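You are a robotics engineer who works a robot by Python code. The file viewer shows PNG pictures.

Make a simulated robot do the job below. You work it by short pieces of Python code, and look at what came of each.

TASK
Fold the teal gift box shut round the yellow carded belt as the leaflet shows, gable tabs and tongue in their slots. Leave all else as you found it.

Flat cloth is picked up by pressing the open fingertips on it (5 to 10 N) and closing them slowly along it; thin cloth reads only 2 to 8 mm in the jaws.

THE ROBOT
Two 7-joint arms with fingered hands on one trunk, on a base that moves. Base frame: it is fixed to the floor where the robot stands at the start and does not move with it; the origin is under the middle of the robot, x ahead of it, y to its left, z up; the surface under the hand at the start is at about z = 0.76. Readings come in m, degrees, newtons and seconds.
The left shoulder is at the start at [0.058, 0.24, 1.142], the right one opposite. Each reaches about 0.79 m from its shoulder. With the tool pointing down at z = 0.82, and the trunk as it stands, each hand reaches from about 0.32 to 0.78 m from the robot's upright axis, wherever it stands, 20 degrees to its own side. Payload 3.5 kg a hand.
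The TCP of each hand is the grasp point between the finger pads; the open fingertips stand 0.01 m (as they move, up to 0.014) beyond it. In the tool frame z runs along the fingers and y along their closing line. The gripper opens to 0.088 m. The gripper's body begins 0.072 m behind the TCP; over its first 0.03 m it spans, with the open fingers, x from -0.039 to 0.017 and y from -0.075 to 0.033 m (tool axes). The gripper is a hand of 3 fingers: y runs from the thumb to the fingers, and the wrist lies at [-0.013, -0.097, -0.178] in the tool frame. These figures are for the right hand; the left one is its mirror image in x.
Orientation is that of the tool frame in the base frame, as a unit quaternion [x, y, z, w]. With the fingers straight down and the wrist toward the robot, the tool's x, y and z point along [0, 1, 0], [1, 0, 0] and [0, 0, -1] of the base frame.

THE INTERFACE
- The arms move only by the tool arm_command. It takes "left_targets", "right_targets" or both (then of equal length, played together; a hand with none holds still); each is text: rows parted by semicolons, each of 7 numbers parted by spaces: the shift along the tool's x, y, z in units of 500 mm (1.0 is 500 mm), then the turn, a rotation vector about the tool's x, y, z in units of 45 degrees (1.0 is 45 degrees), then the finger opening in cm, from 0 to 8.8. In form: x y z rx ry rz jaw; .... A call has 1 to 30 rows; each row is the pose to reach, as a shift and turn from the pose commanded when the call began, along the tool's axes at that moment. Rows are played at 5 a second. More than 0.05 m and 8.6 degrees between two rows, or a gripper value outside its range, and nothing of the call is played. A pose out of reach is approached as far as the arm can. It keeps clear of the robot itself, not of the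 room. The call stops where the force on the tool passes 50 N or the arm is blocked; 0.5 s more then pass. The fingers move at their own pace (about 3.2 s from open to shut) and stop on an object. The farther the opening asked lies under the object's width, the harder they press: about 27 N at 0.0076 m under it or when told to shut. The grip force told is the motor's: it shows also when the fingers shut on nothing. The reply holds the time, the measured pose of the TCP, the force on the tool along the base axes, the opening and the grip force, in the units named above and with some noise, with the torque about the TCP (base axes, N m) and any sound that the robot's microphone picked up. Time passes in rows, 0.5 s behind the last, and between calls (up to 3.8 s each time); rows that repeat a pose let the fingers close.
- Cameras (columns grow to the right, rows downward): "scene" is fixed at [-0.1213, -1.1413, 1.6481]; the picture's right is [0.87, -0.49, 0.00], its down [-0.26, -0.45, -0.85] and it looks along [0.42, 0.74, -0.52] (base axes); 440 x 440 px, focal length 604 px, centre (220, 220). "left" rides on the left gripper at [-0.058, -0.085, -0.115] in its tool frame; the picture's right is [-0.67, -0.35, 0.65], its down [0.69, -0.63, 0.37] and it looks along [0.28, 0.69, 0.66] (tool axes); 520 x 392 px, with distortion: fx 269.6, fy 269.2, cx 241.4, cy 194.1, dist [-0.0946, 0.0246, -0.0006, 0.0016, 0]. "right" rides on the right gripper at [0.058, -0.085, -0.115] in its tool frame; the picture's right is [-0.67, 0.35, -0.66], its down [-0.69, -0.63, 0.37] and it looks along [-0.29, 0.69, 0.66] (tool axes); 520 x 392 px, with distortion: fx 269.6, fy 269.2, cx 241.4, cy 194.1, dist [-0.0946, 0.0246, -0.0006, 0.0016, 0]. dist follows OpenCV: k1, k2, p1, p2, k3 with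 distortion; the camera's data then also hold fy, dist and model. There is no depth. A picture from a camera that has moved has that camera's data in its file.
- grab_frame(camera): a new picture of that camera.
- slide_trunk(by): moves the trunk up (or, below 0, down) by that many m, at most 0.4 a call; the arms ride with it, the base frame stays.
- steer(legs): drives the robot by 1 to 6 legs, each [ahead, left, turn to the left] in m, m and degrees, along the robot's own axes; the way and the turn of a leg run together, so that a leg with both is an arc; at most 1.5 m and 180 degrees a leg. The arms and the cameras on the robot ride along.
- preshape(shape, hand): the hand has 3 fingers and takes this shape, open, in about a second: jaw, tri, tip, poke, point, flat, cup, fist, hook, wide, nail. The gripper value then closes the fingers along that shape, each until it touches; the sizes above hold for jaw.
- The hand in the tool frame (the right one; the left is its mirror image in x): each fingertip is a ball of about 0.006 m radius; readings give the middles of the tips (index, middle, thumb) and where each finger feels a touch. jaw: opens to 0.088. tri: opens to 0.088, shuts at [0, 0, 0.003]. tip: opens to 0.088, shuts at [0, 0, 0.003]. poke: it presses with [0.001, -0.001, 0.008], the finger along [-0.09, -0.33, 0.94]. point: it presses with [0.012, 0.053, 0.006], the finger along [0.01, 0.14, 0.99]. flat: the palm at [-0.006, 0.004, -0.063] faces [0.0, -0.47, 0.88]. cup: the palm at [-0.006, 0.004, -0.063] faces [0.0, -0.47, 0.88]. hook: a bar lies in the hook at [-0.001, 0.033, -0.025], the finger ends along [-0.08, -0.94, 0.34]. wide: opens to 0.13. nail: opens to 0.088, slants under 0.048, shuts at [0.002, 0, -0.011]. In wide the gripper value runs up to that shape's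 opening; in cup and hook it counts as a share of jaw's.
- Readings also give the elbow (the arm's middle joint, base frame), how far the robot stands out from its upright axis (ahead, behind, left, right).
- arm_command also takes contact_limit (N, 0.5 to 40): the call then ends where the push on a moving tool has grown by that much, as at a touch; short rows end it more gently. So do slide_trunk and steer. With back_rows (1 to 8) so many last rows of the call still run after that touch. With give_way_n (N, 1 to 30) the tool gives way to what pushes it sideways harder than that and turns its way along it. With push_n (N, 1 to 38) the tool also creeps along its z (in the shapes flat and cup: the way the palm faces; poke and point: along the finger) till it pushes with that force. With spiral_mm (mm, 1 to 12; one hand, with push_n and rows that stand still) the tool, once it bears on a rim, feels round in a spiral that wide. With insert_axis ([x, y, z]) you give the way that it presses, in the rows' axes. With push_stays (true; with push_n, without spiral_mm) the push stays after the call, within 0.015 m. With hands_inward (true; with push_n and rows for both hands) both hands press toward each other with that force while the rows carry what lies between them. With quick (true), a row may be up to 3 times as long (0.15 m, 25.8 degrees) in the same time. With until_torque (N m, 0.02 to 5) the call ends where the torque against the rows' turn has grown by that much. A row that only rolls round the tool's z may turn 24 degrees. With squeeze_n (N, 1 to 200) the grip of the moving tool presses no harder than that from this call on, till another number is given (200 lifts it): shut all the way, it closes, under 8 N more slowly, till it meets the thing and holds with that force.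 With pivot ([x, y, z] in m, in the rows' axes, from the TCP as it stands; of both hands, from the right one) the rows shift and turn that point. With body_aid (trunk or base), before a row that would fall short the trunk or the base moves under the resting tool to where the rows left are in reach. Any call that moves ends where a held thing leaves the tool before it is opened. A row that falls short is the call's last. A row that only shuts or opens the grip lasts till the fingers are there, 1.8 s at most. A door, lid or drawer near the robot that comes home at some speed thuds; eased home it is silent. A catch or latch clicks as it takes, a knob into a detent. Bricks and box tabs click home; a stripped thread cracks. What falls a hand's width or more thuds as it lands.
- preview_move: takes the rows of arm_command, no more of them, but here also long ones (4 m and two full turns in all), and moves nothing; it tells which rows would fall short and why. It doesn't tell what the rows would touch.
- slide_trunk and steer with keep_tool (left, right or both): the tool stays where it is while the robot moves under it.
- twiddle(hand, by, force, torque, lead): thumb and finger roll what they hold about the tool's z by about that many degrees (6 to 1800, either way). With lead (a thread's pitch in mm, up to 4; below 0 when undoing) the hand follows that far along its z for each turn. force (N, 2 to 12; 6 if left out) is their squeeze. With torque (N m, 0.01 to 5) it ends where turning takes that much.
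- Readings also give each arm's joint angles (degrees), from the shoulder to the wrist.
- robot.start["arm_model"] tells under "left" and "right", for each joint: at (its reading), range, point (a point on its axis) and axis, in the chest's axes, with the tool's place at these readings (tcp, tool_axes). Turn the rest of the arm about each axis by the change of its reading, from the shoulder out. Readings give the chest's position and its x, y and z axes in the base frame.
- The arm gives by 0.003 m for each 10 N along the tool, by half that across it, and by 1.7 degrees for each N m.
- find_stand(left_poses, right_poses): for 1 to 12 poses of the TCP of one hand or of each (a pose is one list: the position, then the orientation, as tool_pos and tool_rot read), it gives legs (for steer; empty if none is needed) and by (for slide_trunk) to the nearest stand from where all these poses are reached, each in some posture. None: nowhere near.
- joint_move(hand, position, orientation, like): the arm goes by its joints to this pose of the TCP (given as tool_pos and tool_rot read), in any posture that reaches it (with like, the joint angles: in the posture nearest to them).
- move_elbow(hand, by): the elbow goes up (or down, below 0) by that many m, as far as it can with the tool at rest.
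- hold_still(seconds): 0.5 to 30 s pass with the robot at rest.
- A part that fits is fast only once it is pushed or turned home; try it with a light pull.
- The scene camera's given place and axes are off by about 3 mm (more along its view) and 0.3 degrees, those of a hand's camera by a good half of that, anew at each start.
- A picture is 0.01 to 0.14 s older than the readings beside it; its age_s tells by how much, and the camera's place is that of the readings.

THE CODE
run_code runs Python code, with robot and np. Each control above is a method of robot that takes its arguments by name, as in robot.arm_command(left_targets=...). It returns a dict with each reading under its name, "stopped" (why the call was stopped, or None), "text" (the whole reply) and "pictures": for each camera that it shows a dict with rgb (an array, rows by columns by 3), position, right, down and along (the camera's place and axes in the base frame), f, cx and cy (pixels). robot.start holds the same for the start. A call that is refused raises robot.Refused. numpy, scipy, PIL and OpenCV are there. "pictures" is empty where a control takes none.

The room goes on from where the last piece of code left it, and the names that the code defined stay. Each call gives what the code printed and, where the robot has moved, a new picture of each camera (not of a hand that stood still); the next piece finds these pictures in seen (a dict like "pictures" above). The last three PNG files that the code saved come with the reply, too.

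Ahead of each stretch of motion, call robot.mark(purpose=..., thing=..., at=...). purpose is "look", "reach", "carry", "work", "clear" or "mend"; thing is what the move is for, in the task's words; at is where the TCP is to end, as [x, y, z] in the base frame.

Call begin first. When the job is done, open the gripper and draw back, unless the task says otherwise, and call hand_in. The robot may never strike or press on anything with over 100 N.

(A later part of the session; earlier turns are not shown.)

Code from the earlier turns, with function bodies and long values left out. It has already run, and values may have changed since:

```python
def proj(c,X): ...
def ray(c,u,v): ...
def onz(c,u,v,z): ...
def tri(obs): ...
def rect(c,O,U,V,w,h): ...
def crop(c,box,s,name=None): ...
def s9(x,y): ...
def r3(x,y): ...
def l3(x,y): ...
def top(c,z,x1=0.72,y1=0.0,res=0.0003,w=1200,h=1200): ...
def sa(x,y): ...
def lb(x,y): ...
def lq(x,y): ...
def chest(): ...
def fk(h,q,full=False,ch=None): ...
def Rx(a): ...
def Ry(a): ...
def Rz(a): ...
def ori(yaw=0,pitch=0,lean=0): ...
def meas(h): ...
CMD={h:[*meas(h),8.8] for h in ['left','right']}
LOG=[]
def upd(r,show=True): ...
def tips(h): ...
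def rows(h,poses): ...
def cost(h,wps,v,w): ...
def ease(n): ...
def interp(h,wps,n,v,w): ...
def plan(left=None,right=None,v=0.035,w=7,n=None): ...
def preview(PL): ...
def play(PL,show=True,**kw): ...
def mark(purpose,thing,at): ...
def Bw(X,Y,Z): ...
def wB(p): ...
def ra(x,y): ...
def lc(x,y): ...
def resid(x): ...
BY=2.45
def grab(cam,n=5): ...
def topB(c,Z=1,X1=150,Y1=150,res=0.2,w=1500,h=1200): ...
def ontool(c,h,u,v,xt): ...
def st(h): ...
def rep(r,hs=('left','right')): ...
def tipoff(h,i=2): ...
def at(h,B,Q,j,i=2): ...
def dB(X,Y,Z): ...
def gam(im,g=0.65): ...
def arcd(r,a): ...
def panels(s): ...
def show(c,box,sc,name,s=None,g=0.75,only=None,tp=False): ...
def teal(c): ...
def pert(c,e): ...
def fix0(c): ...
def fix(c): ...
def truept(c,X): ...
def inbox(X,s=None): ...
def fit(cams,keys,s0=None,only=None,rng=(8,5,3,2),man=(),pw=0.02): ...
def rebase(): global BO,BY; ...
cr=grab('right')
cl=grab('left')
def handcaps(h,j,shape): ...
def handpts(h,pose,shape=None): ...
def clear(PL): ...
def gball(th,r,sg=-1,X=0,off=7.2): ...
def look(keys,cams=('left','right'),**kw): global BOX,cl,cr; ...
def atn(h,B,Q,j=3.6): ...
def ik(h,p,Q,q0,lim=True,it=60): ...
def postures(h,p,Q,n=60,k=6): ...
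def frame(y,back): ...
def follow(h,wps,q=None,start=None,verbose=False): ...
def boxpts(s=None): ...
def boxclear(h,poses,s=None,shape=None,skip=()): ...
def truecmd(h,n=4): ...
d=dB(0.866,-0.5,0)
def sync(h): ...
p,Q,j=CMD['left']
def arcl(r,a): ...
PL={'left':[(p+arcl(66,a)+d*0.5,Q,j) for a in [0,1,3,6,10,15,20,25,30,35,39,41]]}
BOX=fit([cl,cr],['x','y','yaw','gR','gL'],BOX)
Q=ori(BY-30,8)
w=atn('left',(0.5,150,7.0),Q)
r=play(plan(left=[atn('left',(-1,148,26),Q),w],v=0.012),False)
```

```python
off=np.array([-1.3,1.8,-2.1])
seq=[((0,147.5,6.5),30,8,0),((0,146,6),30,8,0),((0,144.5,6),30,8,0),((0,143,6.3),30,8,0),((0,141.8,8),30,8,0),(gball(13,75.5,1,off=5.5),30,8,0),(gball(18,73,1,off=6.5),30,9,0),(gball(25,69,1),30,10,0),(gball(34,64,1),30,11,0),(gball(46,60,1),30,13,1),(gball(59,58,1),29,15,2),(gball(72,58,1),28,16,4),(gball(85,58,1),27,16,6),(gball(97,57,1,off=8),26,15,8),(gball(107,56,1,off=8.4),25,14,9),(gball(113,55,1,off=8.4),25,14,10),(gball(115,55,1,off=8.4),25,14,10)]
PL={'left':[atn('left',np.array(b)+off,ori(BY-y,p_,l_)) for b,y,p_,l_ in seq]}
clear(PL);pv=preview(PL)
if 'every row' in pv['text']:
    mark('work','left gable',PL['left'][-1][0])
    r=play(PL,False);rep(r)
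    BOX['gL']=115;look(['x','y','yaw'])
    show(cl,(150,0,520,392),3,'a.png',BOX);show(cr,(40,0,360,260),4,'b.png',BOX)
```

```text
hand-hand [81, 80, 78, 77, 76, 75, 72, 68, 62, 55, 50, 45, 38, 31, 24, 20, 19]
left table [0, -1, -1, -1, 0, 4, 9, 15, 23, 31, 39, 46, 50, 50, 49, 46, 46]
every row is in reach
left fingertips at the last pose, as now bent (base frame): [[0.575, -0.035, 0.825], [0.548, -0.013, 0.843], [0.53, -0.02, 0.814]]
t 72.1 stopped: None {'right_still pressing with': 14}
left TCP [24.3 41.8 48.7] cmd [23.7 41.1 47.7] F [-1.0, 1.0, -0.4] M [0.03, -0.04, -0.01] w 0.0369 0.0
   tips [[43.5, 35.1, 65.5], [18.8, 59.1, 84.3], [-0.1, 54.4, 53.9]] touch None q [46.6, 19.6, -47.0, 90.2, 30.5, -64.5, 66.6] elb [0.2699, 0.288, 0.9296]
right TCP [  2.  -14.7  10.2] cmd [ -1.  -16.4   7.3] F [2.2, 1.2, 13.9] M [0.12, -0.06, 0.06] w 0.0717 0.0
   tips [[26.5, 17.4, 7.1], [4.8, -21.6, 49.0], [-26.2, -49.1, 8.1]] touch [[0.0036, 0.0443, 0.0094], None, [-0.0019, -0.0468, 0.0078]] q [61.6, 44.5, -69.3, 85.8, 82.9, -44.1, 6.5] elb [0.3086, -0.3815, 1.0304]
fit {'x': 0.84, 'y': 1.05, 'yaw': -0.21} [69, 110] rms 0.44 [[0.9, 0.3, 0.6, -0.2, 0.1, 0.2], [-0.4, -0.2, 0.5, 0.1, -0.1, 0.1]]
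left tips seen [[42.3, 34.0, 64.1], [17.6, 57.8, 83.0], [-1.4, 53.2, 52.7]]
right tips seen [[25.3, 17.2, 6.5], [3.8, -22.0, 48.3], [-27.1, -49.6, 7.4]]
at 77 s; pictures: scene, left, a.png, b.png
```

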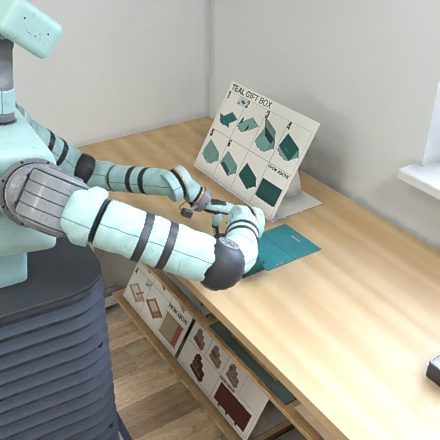

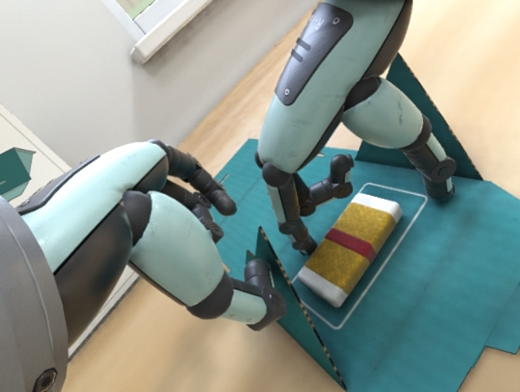

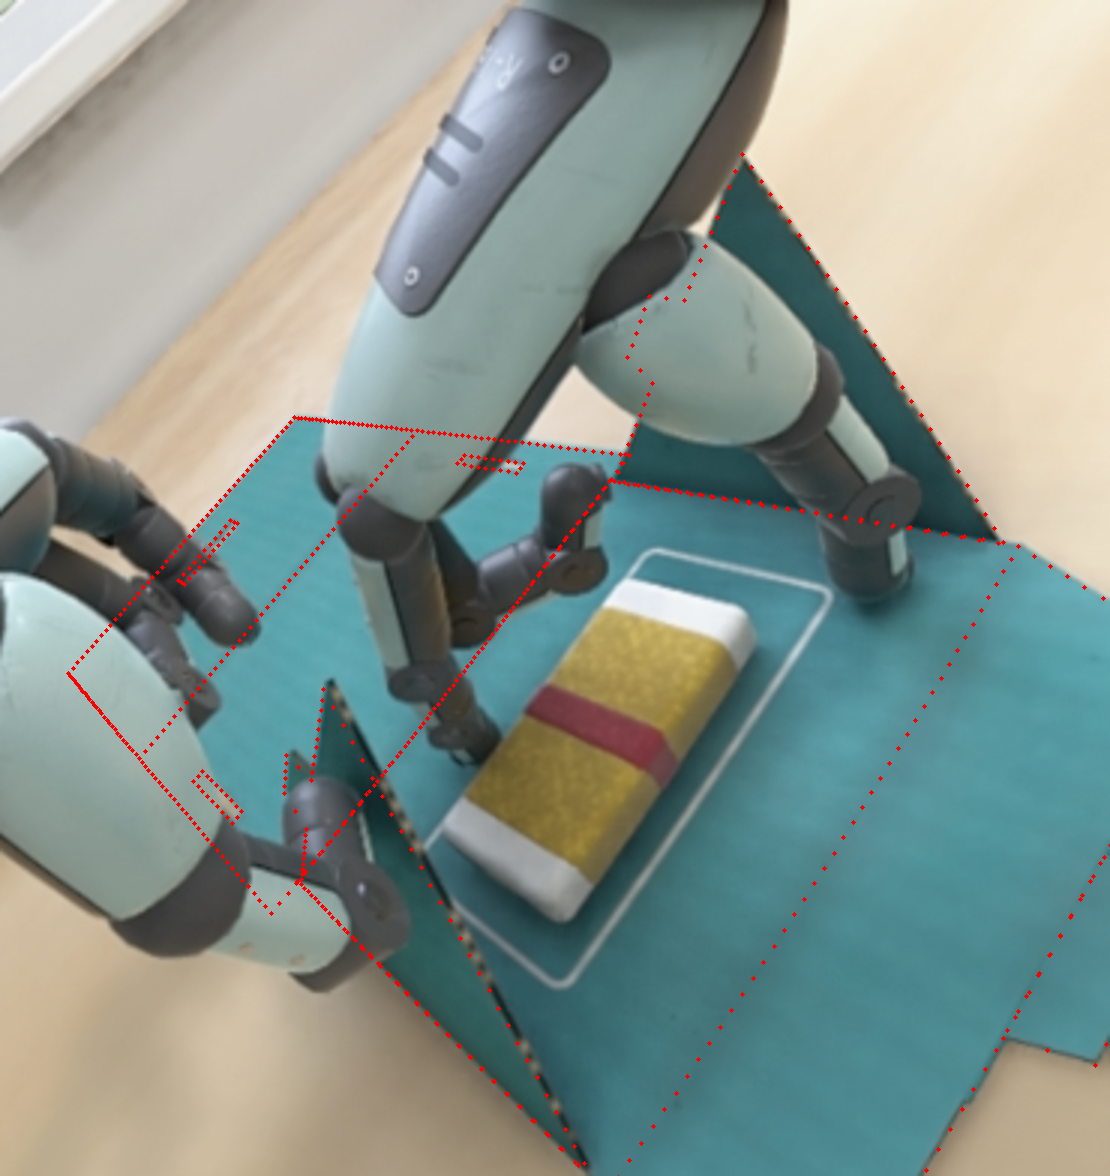

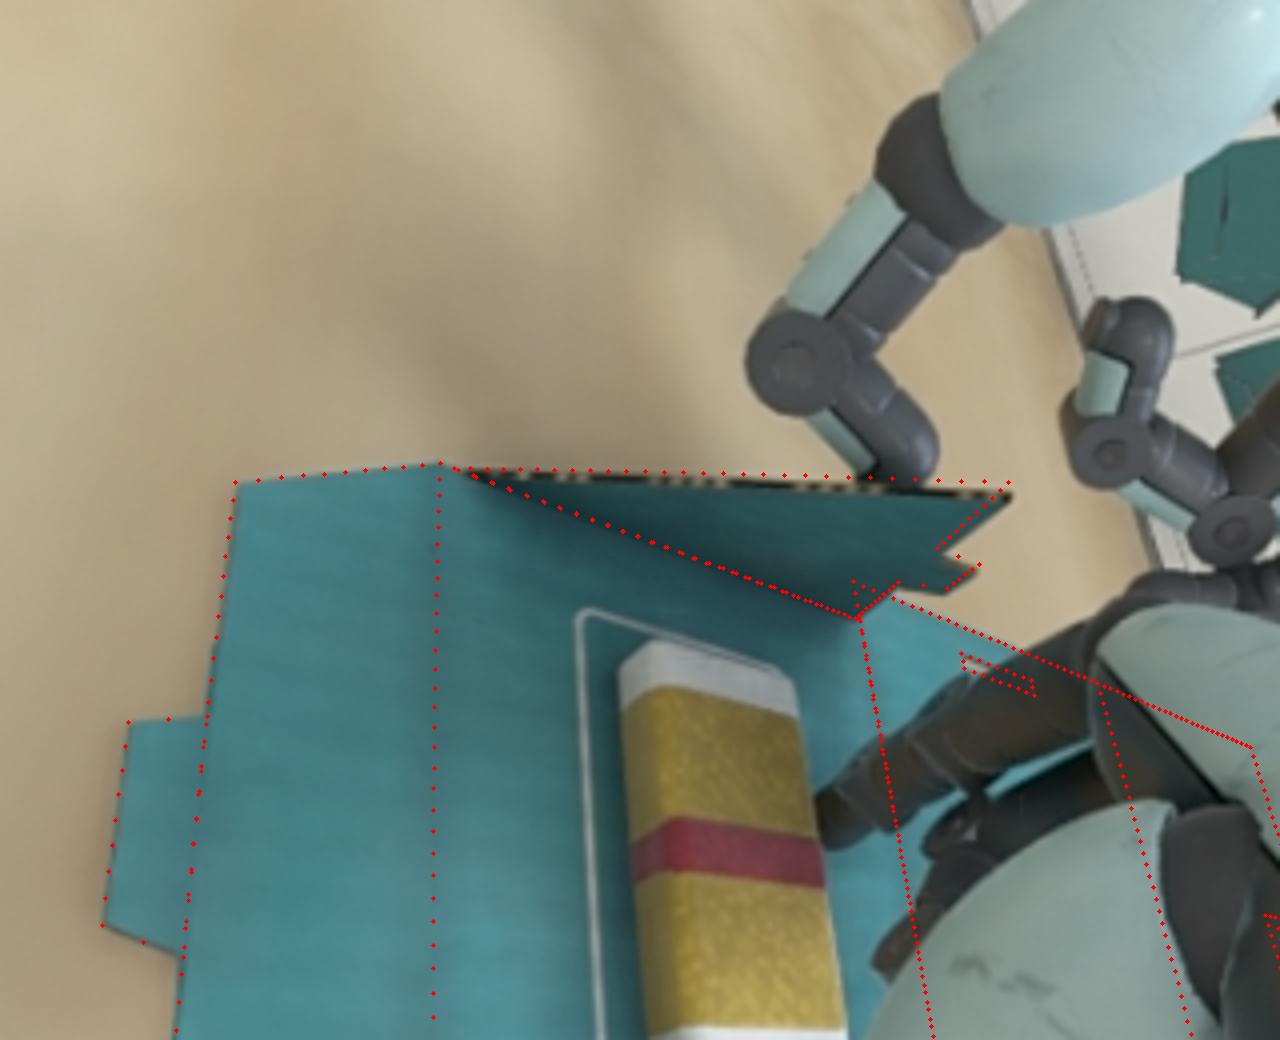

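```python
Q=CMD['left'][1]
PL={'left':[atn('left',np.array(gball(t_,r_,1,off=8.4))+off,Q) for t_,r_ in [(111,56),(100,57),(87,58),(76,59),(71,60)]]}
mark('work','left gable',PL['left'][-1][0])
r=play(PL,False);rep(r)
def look(keys,cams=('left','right'),n=2,**kw):
    global BOX,cl,cr
    cs=[grab(k,n) for k in cams]
    for c in cs:
        if c['name']=='left': cl=c
        if c['name']=='right': cr=c
    BOX=fit(cs,keys,BOX,**kw)
    for c in cs:
        if c['name']!='scene': print(c['name'],'tips seen',inbox(truept(c,tips(c['name']))).round(1).tolist())
BOX['gL']=78;look(['x','y','yaw','gR'])
show(cl,(150,0,520,392),3,'a.png',BOX);show(cr,(40,0,360,260),4,'b.png',BOX)
```

```text
t 79.7 stopped: None {'right_still pressing with': 14}
left TCP [22.8 83.8 48.1] cmd [23.7 84.2 48.3] F [-0.5, -0.5, -0.5] M [0.01, 0.01, 0.05] w 0.0371 0.1
   tips [[42.0, 77.1, 64.9], [17.3, 101.1, 83.7], [-1.6, 96.4, 53.3]] touch None q [43.5, 26.0, -45.3, 95.5, 33.4, -63.1, 64.1] elb [0.2563, 0.3265, 0.9266]
right TCP [  2.1 -14.8   9.9] cmd [ -1.  -16.4   7.3] F [1.8, 0.7, 14.0] M [0.18, -0.1, 0.08] w 0.0717 0.1
   tips [[26.5, 17.4, 6.7], [4.9, -21.6, 48.7], [-25.9, -47.6, 6.3]] touch [[0.0034, 0.0431, 0.0091], None, [-0.0006, -0.0469, 0.0079]] q [61.6, 44.5, -69.4, 85.8, 82.9, -44.1, 6.5] elb [0.3086, -0.3815, 1.0304]
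fit {'x': 0.46, 'y': 1.23, 'yaw': -0.22, 'gR': 69.44} [98, 117] rms 0.39 [[0.4, -0.4, 0.2, -0.2, 0.0, 0.1], [-0.4, -0.4, 0.5, 0.0, -0.1, 0.2]]
left tips seen [[41.2, 75.9, 64.6], [16.4, 99.6, 83.4], [-2.6, 94.9, 53.1]]
right tips seen [[25.6, 16.9, 5.9], [4.3, -22.2, 48.0], [-26.6, -48.2, 5.6]]
at 83 s; pictures: scene, left, a.png, b.png
```

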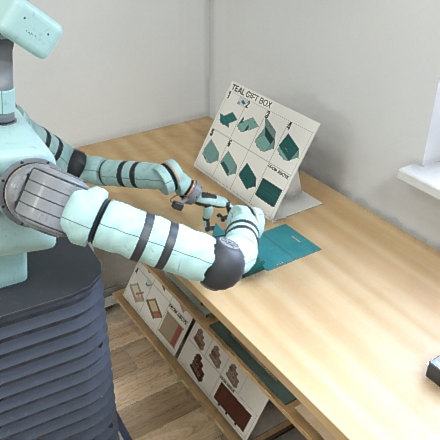

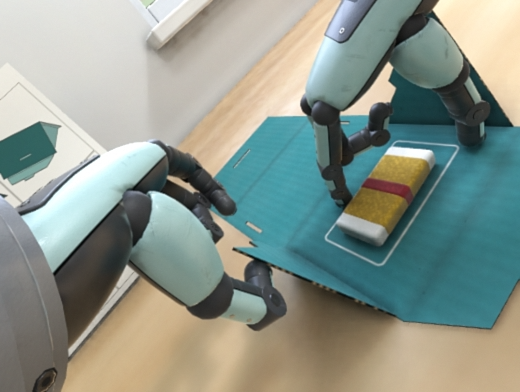

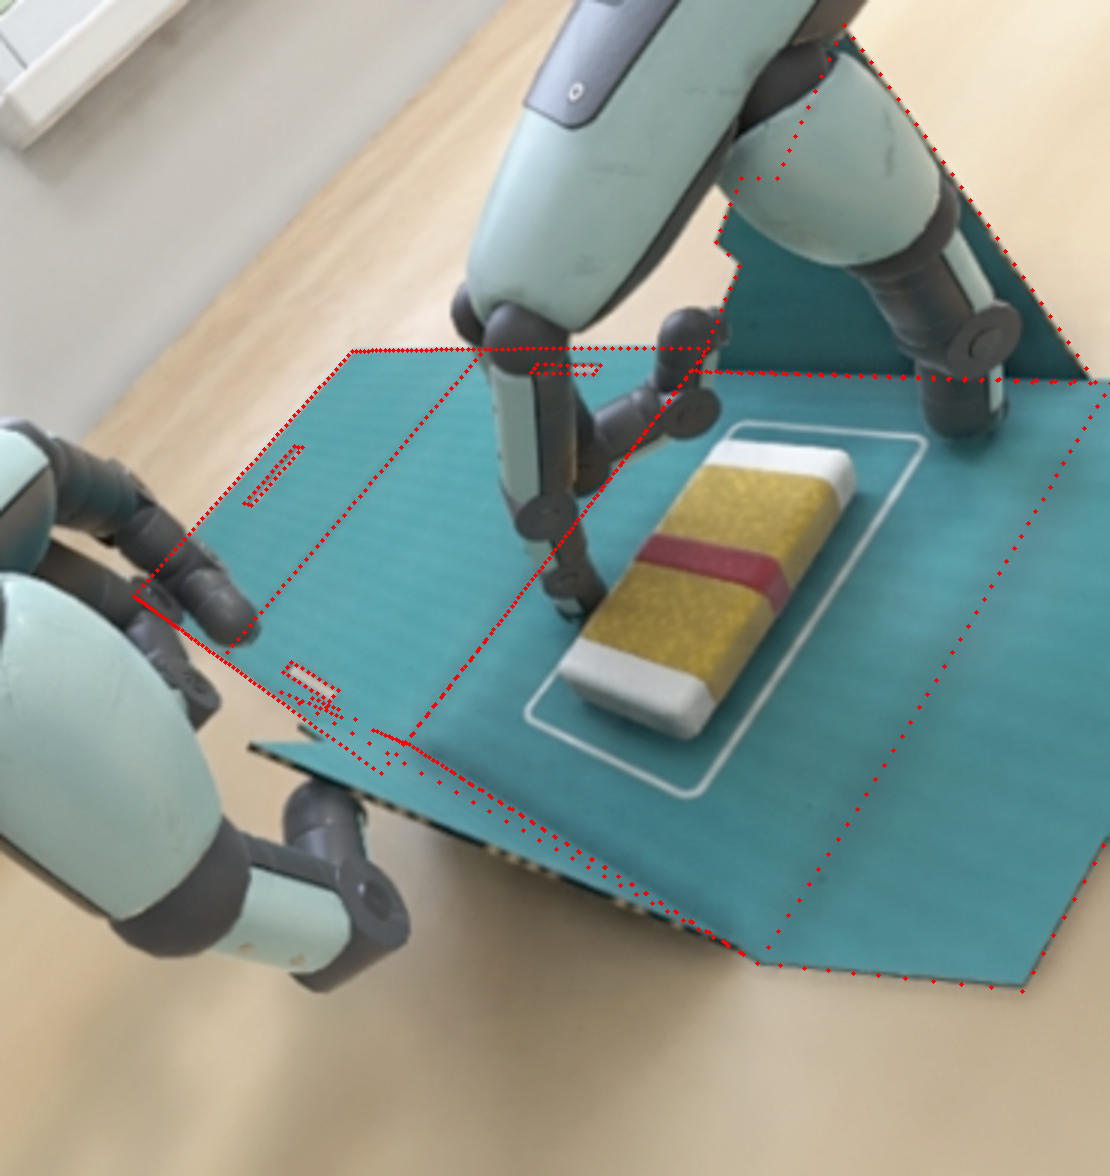

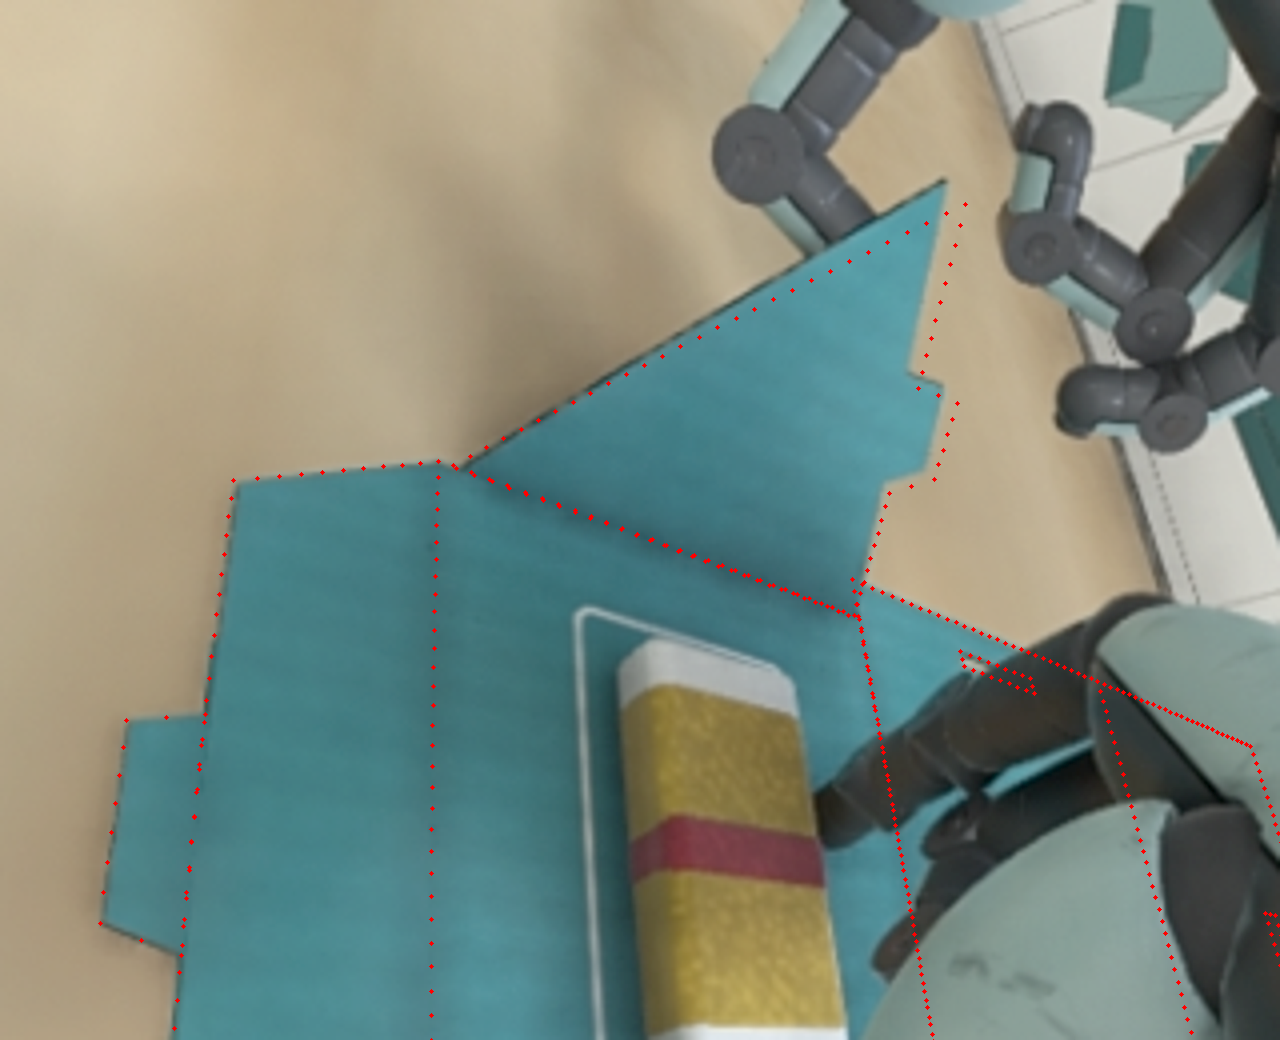

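```python
BOX['gL']=71
BOX=fit([cl,cr],['x','y','yaw','gR','gL'],BOX)
def gap(h,c):
    t_=inbox(truept(c,tips(h)))[2];a=np.radians(BOX['gL' if h=='left' else 'gR'])
    return (abs(t_[1])-65.5)*np.sin(a)-(t_[2]-0.7)*np.cos(a)
print(gap('left',cl))
```

```text
fit {'x': 0.57, 'y': 1.06, 'yaw': -0.25, 'gR': 70.09, 'gL': 70.83} [103, 140] rms 0.38 [[0.5, -0.6, 0.3, -0.2, -0.0, 0.1], [-0.4, -0.7, 0.4, -0.1, -0.1, -0.0]]
10.56607005561684
at 83 s; pictures: none, as the robot has not moved
```

```python
CMD['right']=[meas('right')[0],meas('right')[1],7.2]
for y_,p_,l_ in [(25,14,10),(15,14,20),(10,20,25),(20,25,25),(15,25,35)]:
    ps=[atn('left',np.array(gball(t_,r_,1,off=8.4))+off,ori(BY-y_,p_,l_)) for t_,r_ in [(136,48),(148,46)]]
    print(y_,p_,l_);clear({'left':ps});boxclear('left',ps[:1],dict(BOX,gL=136),skip=['gL'])
boxclear('right',[CMD['right']],dict(BOX,gL=136),skip=['floor','gR','flap','back'])
boxclear('right',[CMD['right']],dict(BOX,gL=148),skip=['floor','gR','flap','back'])
```

```text
25 14 10
hand-hand [7, 1]
left table [32, 24]
left box ['floor/0:32']
15 14 20
hand-hand [11, 7]
left table [32, 24]
left box ['floor/0:31']
10 20 25
hand-hand [15, 9]
left table [31, 23]
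left box ['floor/1:31']
20 25 25
hand-hand [13, 7]
left table [29, 22]
left box ['floor/1:29']
15 25 35
hand-hand [16, 10]
left table [29, 21]
left box ['floor/1:29']
right box ['gL/4:0']
right box ['gL/4:-5']
at 83 s; pictures: none, as the robot has not moved
```

```python
sq=[(76,59),(90,58),(104,56),(116,53),(126,50),(132,48),(133.5,48)]
PL={'left':[atn('left',np.array(gball(t_,r_,1,off=8.4))+off+[1,0,0],ori(BY-25+10*f,14+4*f,10+12*f)) for (t_,r_),f in zip(sq,[.1,.3,.5,.7,.88,1,1])]}
clear(PL)
mark('work','left gable',PL['left'][-1][0])
r=play(PL,False);rep(r)
BOX['gL']=134;look(['x','y','yaw'],n=1)
show(cr,(40,0,360,260),4,'b.png',BOX)
r=upd(robot.hold_still(seconds=5),False);rep(r)
Q=CMD['left'][1]
PL={'left':[atn('left',np.array(gball(t_,r_,1,off=8.4))+off+[1,0,0],Q) for t_,r_ in [(128,49),(116,53),(102,56),(88,58),(77,59),(71,60)]]}
r=play(PL,False);rep(r)
BOX['gL']=80;look(['x','y','yaw','gR'],n=1)
show(cl,(150,0,520,392),3,'a.png',BOX);show(cr,(40,0,360,260),4,'c.png',BOX)
```

```text
hand-hand [46, 38, 30, 22, 17, 15, 14]
left table [48, 50, 49, 44, 38, 33, 33]
t 85.3 stopped: None {'right_still pressing with': 14}
left TCP [27.8 33.  36.6] cmd [26.3 34.  36.6] F [-0.2, 0.4, -0.2] M [0.04, 0.02, -0.01] w 0.0366 0.1
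   tips [[47.8, 33.9, 53.8], [18.9, 56.4, 67.7], [1.8, 41.1, 39.2]] touch [None, None, [-0.0051, -0.0204, -0.005]] q [39.2, 14.4, -42.1, 88.5, 16.3, -56.9, 77.2] elb [0.239, 0.2731, 0.8946]
right TCP [  1.9 -14.7   9.9] cmd [  2.1 -14.8   9.9] F [1.7, 0.8, 13.6] M [0.07, -0.05, 0.07] w 0.0717 0.1
   tips [[26.3, 17.4, 6.7], [4.7, -21.6, 48.7], [-25.0, -48.0, 7.1]] touch [[0.0025, 0.0441, 0.0081], None, [-0.0017, -0.0469, 0.0081]] q [61.6, 44.5, -69.4, 85.8, 83.0, -44.1, 6.5] elb [0.3086, -0.3815, 1.0304]
fit {'x': 0.45, 'y': 0.82, 'yaw': -0.25} [74, 119] rms 0.4 [[1.0, 0.9, 0.9, -0.1, -0.1, 0.1], [-0.3, -0.4, 0.2, -0.1, -0.1, 0.1]]
left tips seen [[47.3, 33.0, 52.2], [18.3, 55.4, 66.1], [1.3, 40.0, 37.7]]
right tips seen [[25.4, 17.1, 6.1], [4.0, -22.0, 48.2], [-25.7, -48.6, 6.7]]
t 93.1 stopped: None {'left_mean force': [-0.07, 0.16, 0.13], 'right_mean force': [1.72, 0.87, 13.56], 'right_still pressing with': 14}
left TCP [27.9 33.  36.7] cmd [26.3 34.  36.6] F [0.1, 0.1, 0.9] M [0.03, 0.02, -0.02] w 0.0373 0.1
   tips [[47.9, 33.9, 54.0], [19.0, 56.4, 67.8], [1.4, 40.3, 40.7]] touch None q [39.2, 14.5, -42.1, 88.5, 16.3, -56.9, 77.2] elb [0.2382, 0.2712, 0.8972]
right TCP [  2.  -14.9   9.9] cmd [  2.1 -14.8   9.9] F [0.9, -0.3, 13.4] M [0.1, -0.07, 0.02] w 0.0716 0.2
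   tips [[26.5, 17.2, 6.7], [4.8, -21.7, 48.7], [-26.4, -47.4, 7.2]] touch [[0.0031, 0.0443, 0.0094], None, [-0.0014, -0.0467, 0.008]] q [61.6, 44.5, -69.4, 85.8, 82.9, -44.1, 6.5] elb [0.3086, -0.3815, 1.0304]
t 95.1 stopped: None {'right_still pressing with': 14}
left TCP [26.4 89.  51.1] cmd [26.3 88.4 49.9] F [-0.5, 0.0, 0.1] M [0.0, 0.04, -0.01] w 0.0373 0.0
   tips [[46.3, 89.8, 68.4], [17.4, 112.3, 82.2], [-0.2, 96.2, 55.1]] touch None q [35.9, 22.8, -39.2, 97.2, 23.2, -58.0, 74.1] elb [0.2282, 0.318, 0.8984]
right TCP [  1.8 -14.6   9.9] cmd [  2.1 -14.8   9.9] F [1.2, 1.1, 13.1] M [0.11, -0.1, 0.09] w 0.0713 0.1
   tips [[26.2, 17.5, 6.7], [4.7, -21.5, 48.7], [-25.5, -47.6, 8.0]] touch [[0.0023, 0.0441, 0.009], None, [-0.0019, -0.0477, 0.0083]] q [61.6, 44.5, -69.4, 85.8, 83.0, -44.1, 6.4] elb [0.3086, -0.3815, 1.0304]
fit {'x': 0.53, 'y': 1.62, 'yaw': -0.29, 'gR': 69.23} [106, 143] rms 0.39 [[1.3, 0.1, 0.3, -0.3, -0.0, 0.2], [-0.3, -0.7, 0.9, 0.0, -0.1, 0.2]]
left tips seen [[44.8, 87.9, 67.0], [15.8, 110.2, 81.1], [-1.8, 94.1, 54.0]]
right tips seen [[25.4, 17.1, 5.9], [4.2, -22.0, 47.9], [-26.0, -48.2, 7.2]]
at 97 s; pictures: scene, left, b.png, a.png, c.png
```

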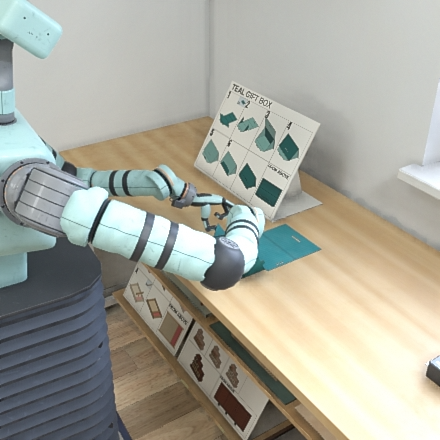

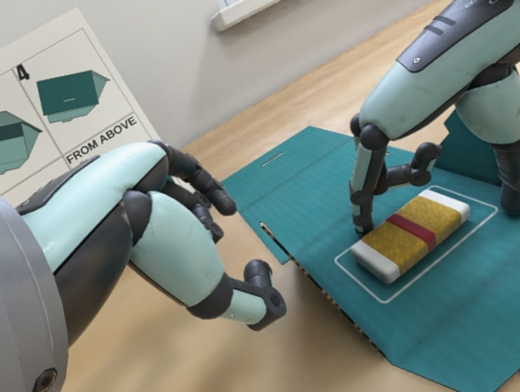

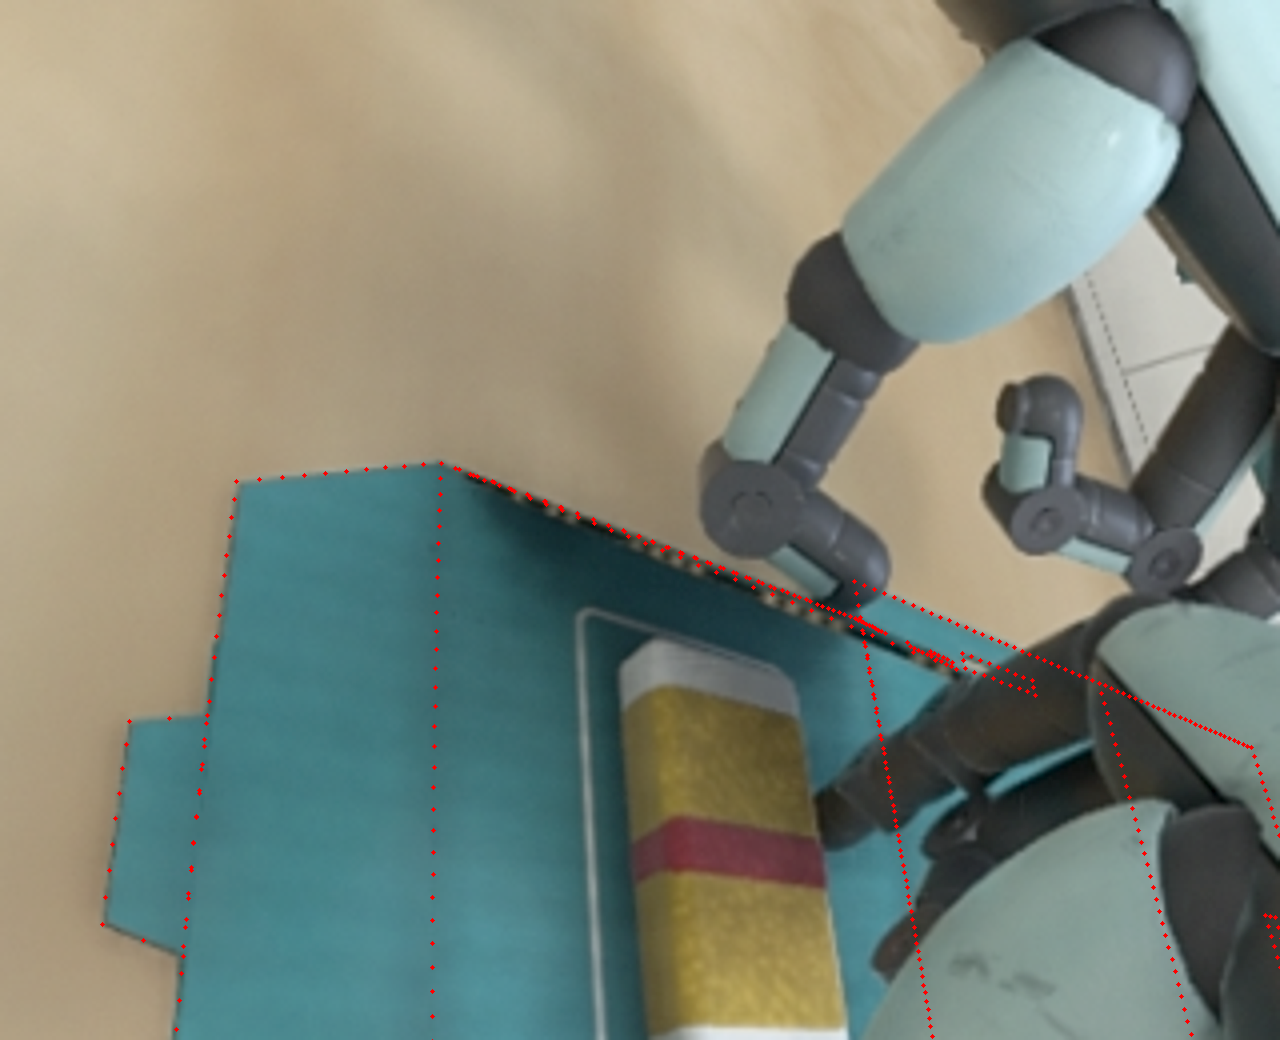

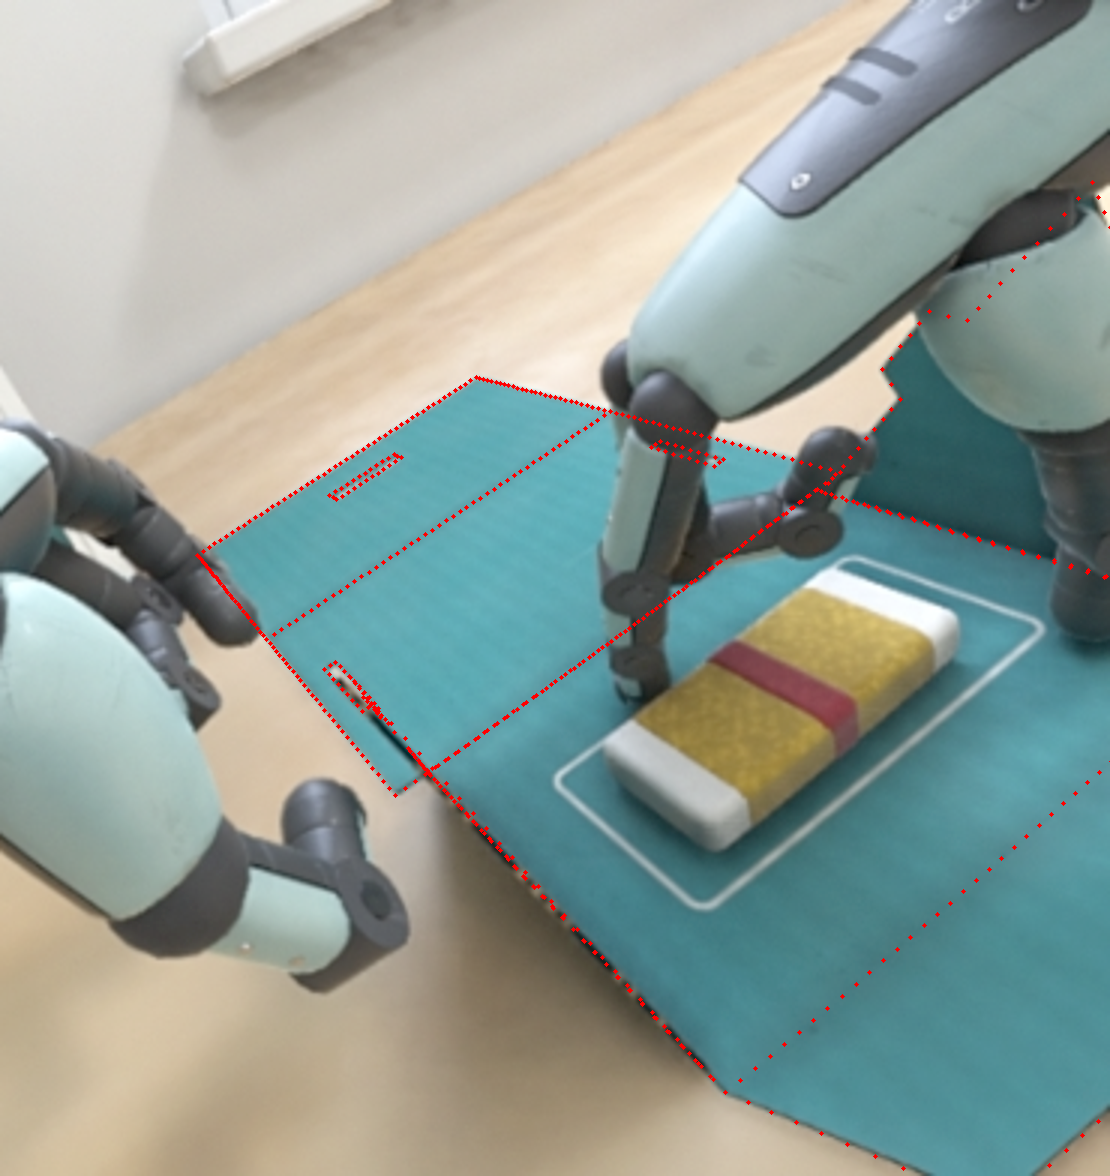

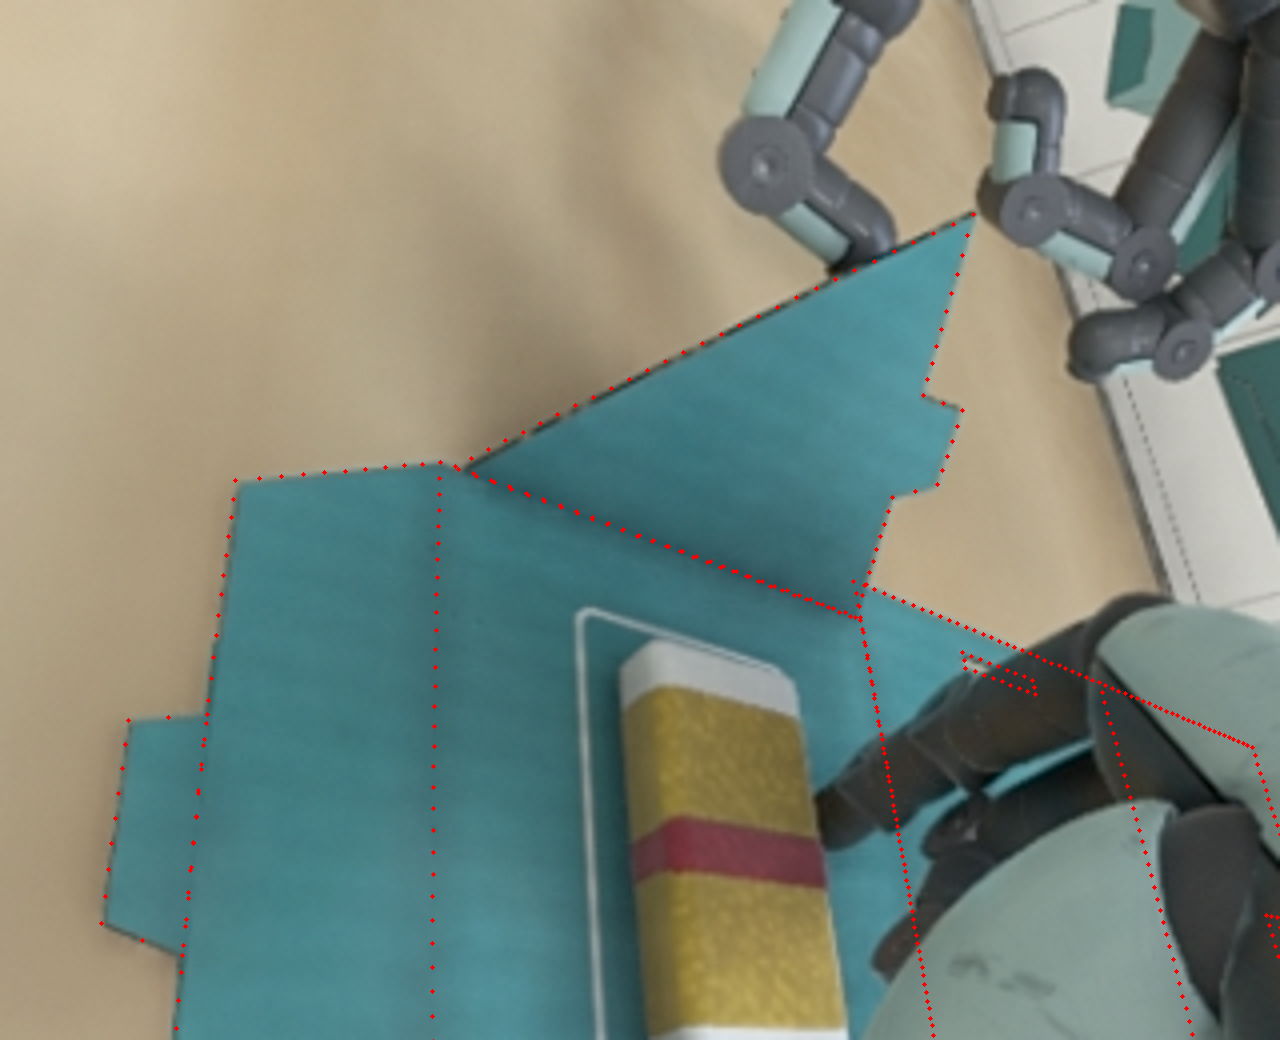

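```python
BOX=fit([cl,cr],['x','y','yaw','gR','gL'],BOX)
for X_,y_ in [(125,60),(125,70),(115,75),(110,90),(125,90)]:
    w=atn('left',(X_,86,7),ori(BY-y_,8))
    print(X_,y_);follow('left',[w]);pv=robot.preview_move(left_targets=rows('left',[w]));print(pv['text'].split('\nleft fingertips')[0])
```

```text
fit {'x': 0.6, 'y': 1.54, 'yaw': -0.29, 'gR': 69.39, 'gL': 79.42} [106, 143] rms 0.38 [[1.3, 0.1, 0.4, -0.3, -0.0, 0.2], [-0.4, -0.8, 0.8, -0.0, -0.1, 0.1]]
125 60
left [73.0, 7.0, -50.0, 17.0, 109.0, -45.0, -47.0] err 0.0172 [0.34 0.15 1.05]
left hand would fall short: row 1 (row 1: the arm is stretched; short by 0.007 m and 3.0 degrees; the last pose is in reach with the trunk moved by -0.1 m; with body_aid the robot looks for a place from which the rows are in reach)
125 70
left [76.0, 4.0, -54.0, 8.0, 126.0, -55.0, -62.0] err 0.033 [0.34 0.2  1.02]
left hand would fall short: row 1 (row 1: the arm is stretched; short by 0.013 m and 7.0 degrees; the last pose is in reach with the trunk moved by -0.1 m; with body_aid the robot looks for a place from which the rows are in reach)
115 75
left [76.0, 5.0, -57.0, 8.0, 132.0, -59.0, -65.0] err 0.029 [0.34 0.2  1.02]
left hand would fall short: row 1 (row 1: the arm is stretched; short by 0.011 m and 7.0 degrees; the last pose is in reach with the trunk moved by -0.1 m; with body_aid the robot looks for a place from which the rows are in reach)
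110 90
left [74.0, 9.0, -63.0, 17.0, 139.0, -69.0, -69.0] err 0.0475 [0.34 0.15 1.04]
left hand would fall short: row 1 (row 1: the arm is stretched; short by 0.017 m and 14.0 degrees; the last pose is in reach with the trunk moved by -0.15 m; with body_aid the robot looks for a place from which the rows are in reach)
125 90
left [74.0, 9.0, -60.0, 17.0, 136.0, -69.0, -68.0] err 0.063 [0.34 0.15 1.04]
left hand would fall short: row 1 (row 1: the arm is stretched; short by 0.026 m and 17.0 degrees; the last pose is in reach with the trunk moved by -0.15 m; with body_aid the robot looks for a place from which the rows are in reach)
at 101 s; pictures: scene
```

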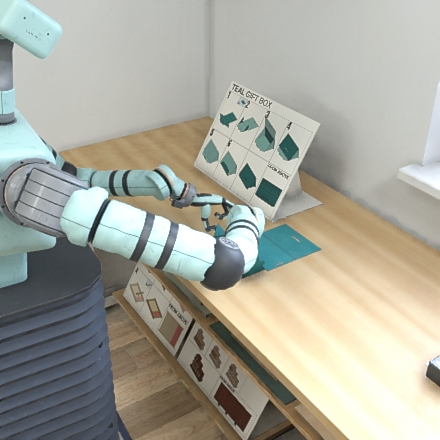

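```python
def rotY(b): return Rz(BY)@Ry(-b)@Rz(-BY)   # top toward the robot
Qs=rotY(12)@ori(BY-55,3)
w=atn('left',(122,88,9),Qs)
PL=plan(left=[atn('left',(45,112,55),ori(BY-28,16,14)),atn('left',(108,95,28),rotY(12)@ori(BY-50,4)),w],v=0.016,w=6)
clear(PL);boxclear('left',PL['left']);pv=preview(PL)
def about_back(pose,a,co=1.0,pt=None):
    H=Bw(45.3,0,0.7);M=rotY(a);Mc=rotY(a*co);c_=pose[0] if pt is None else pt
    return (H+M@(c_-H)+Mc@(pose[0]-c_),Mc@pose[1],pose[2])
w1=atn('left',(122,80,7),Qs)
for a in [0,10,20,30,40,50,60]:
    x_=about_back(w1,a);print(a,end=' ');boxclear('left',[x_],dict(BOX,back=a),skip=['back','front']);clear({'left':[x_]})
```

```text
hand-hand [64, 69, 75, 80, 83, 85, 87, 90, 86, 80, 77, 75]
left table [47, 48, 48, 49, 47, 44, 39, 33, 26, 18, 9, 3]
left box ['gL/0:16', 'gL/0:23', 'gL/0:31', 'gL/0:38', 'gL/0:44', 'gL/1:48', 'back/0:47', 'back/0:40', 'back/0:32', 'back/0:23', 'back/0:14', 'back/0:9']
every row is in reach
left fingertips at the last pose, as now bent (base frame): [[0.68, -0.014, 0.779], [0.663, 0.013, 0.803], [0.65, 0.024, 0.771]]
0 left box ['gL/11:12']
hand-hand [67]
left table [1]
10 left box ['gL/11:7']
hand-hand [68]
left table [15]
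20 left box ['gL/11:9']
hand-hand [69]
left table [26]
30 left box ['gL/11:14']
hand-hand [58]
left table [36]
40 left box ['gL/11:17']
hand-hand [47]
left table [28]
50 left box ['gL/10:14']
hand-hand [36]
left table [11]
60 left box ['gL/2:12']
hand-hand [28]
left table [-6]
at 104 s; pictures: scene
```

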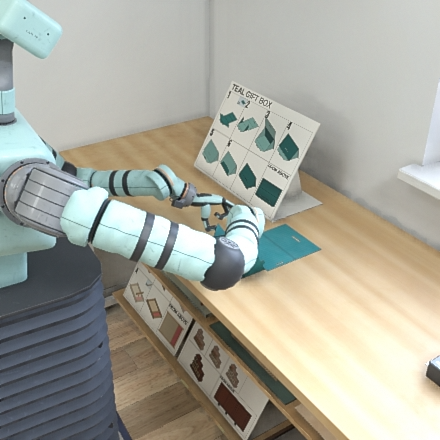

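```python
mark('reach','back panel',w[0])
r=play(PL,False);rep(r)
look(['x','y','yaw','gR','gL'],n=1)
show(cl,(120,0,520,392),3,'a.png',BOX);show(cr,(140,0,400,200),4,'b.png')
```

```text
t 108.1 stopped: None {'right_still pressing with': 14}
left TCP [140.5  68.2   5.6] cmd [139.8  67.8   3.4] F [0.0, 0.8, -0.7] M [-0.01, 0.02, 0.01] w 0.0373 0.0
   tips [[150.2, 48.8, 20.7], [135.3, 76.2, 44.4], [122.7, 88.3, 12.8]] touch None q [70.6, 17.4, -66.9, 41.8, 83.1, -28.9, -14.7] elb [0.3457, 0.2377, 1.0193]
right TCP [  2.2 -14.9   9.9] cmd [  2.1 -14.8   9.9] F [1.6, 1.3, 13.5] M [0.15, -0.07, 0.04] w 0.0712 0.0
   tips [[25.7, 18.4, 6.8], [5.0, -21.8, 48.7], [-26.9, -48.2, 7.1]] touch [[0.003, 0.0437, 0.0086], None, [-0.0011, -0.0482, 0.0078]] q [61.6, 44.6, -69.3, 86.0, 82.8, -44.1, 6.7] elb [0.3092, -0.3837, 1.029]
fit {'x': -0.32, 'y': 1.75, 'yaw': -0.2, 'gR': 69.03, 'gL': 79.58} [84, 145] rms 0.38 [[0.4, -0.5, 1.1, -0.4, -0.1, 0.1], [-0.8, -0.8, 0.4, 0.1, -0.2, 0.2]]
left tips seen [[151.2, 47.5, 19.9], [136.1, 74.7, 43.7], [123.4, 86.9, 12.2]]
right tips seen [[24.9, 18.1, 5.9], [4.6, -22.3, 47.9], [-27.4, -48.7, 6.3]]
at 110 s; pictures: scene, left, a.png, b.png
```

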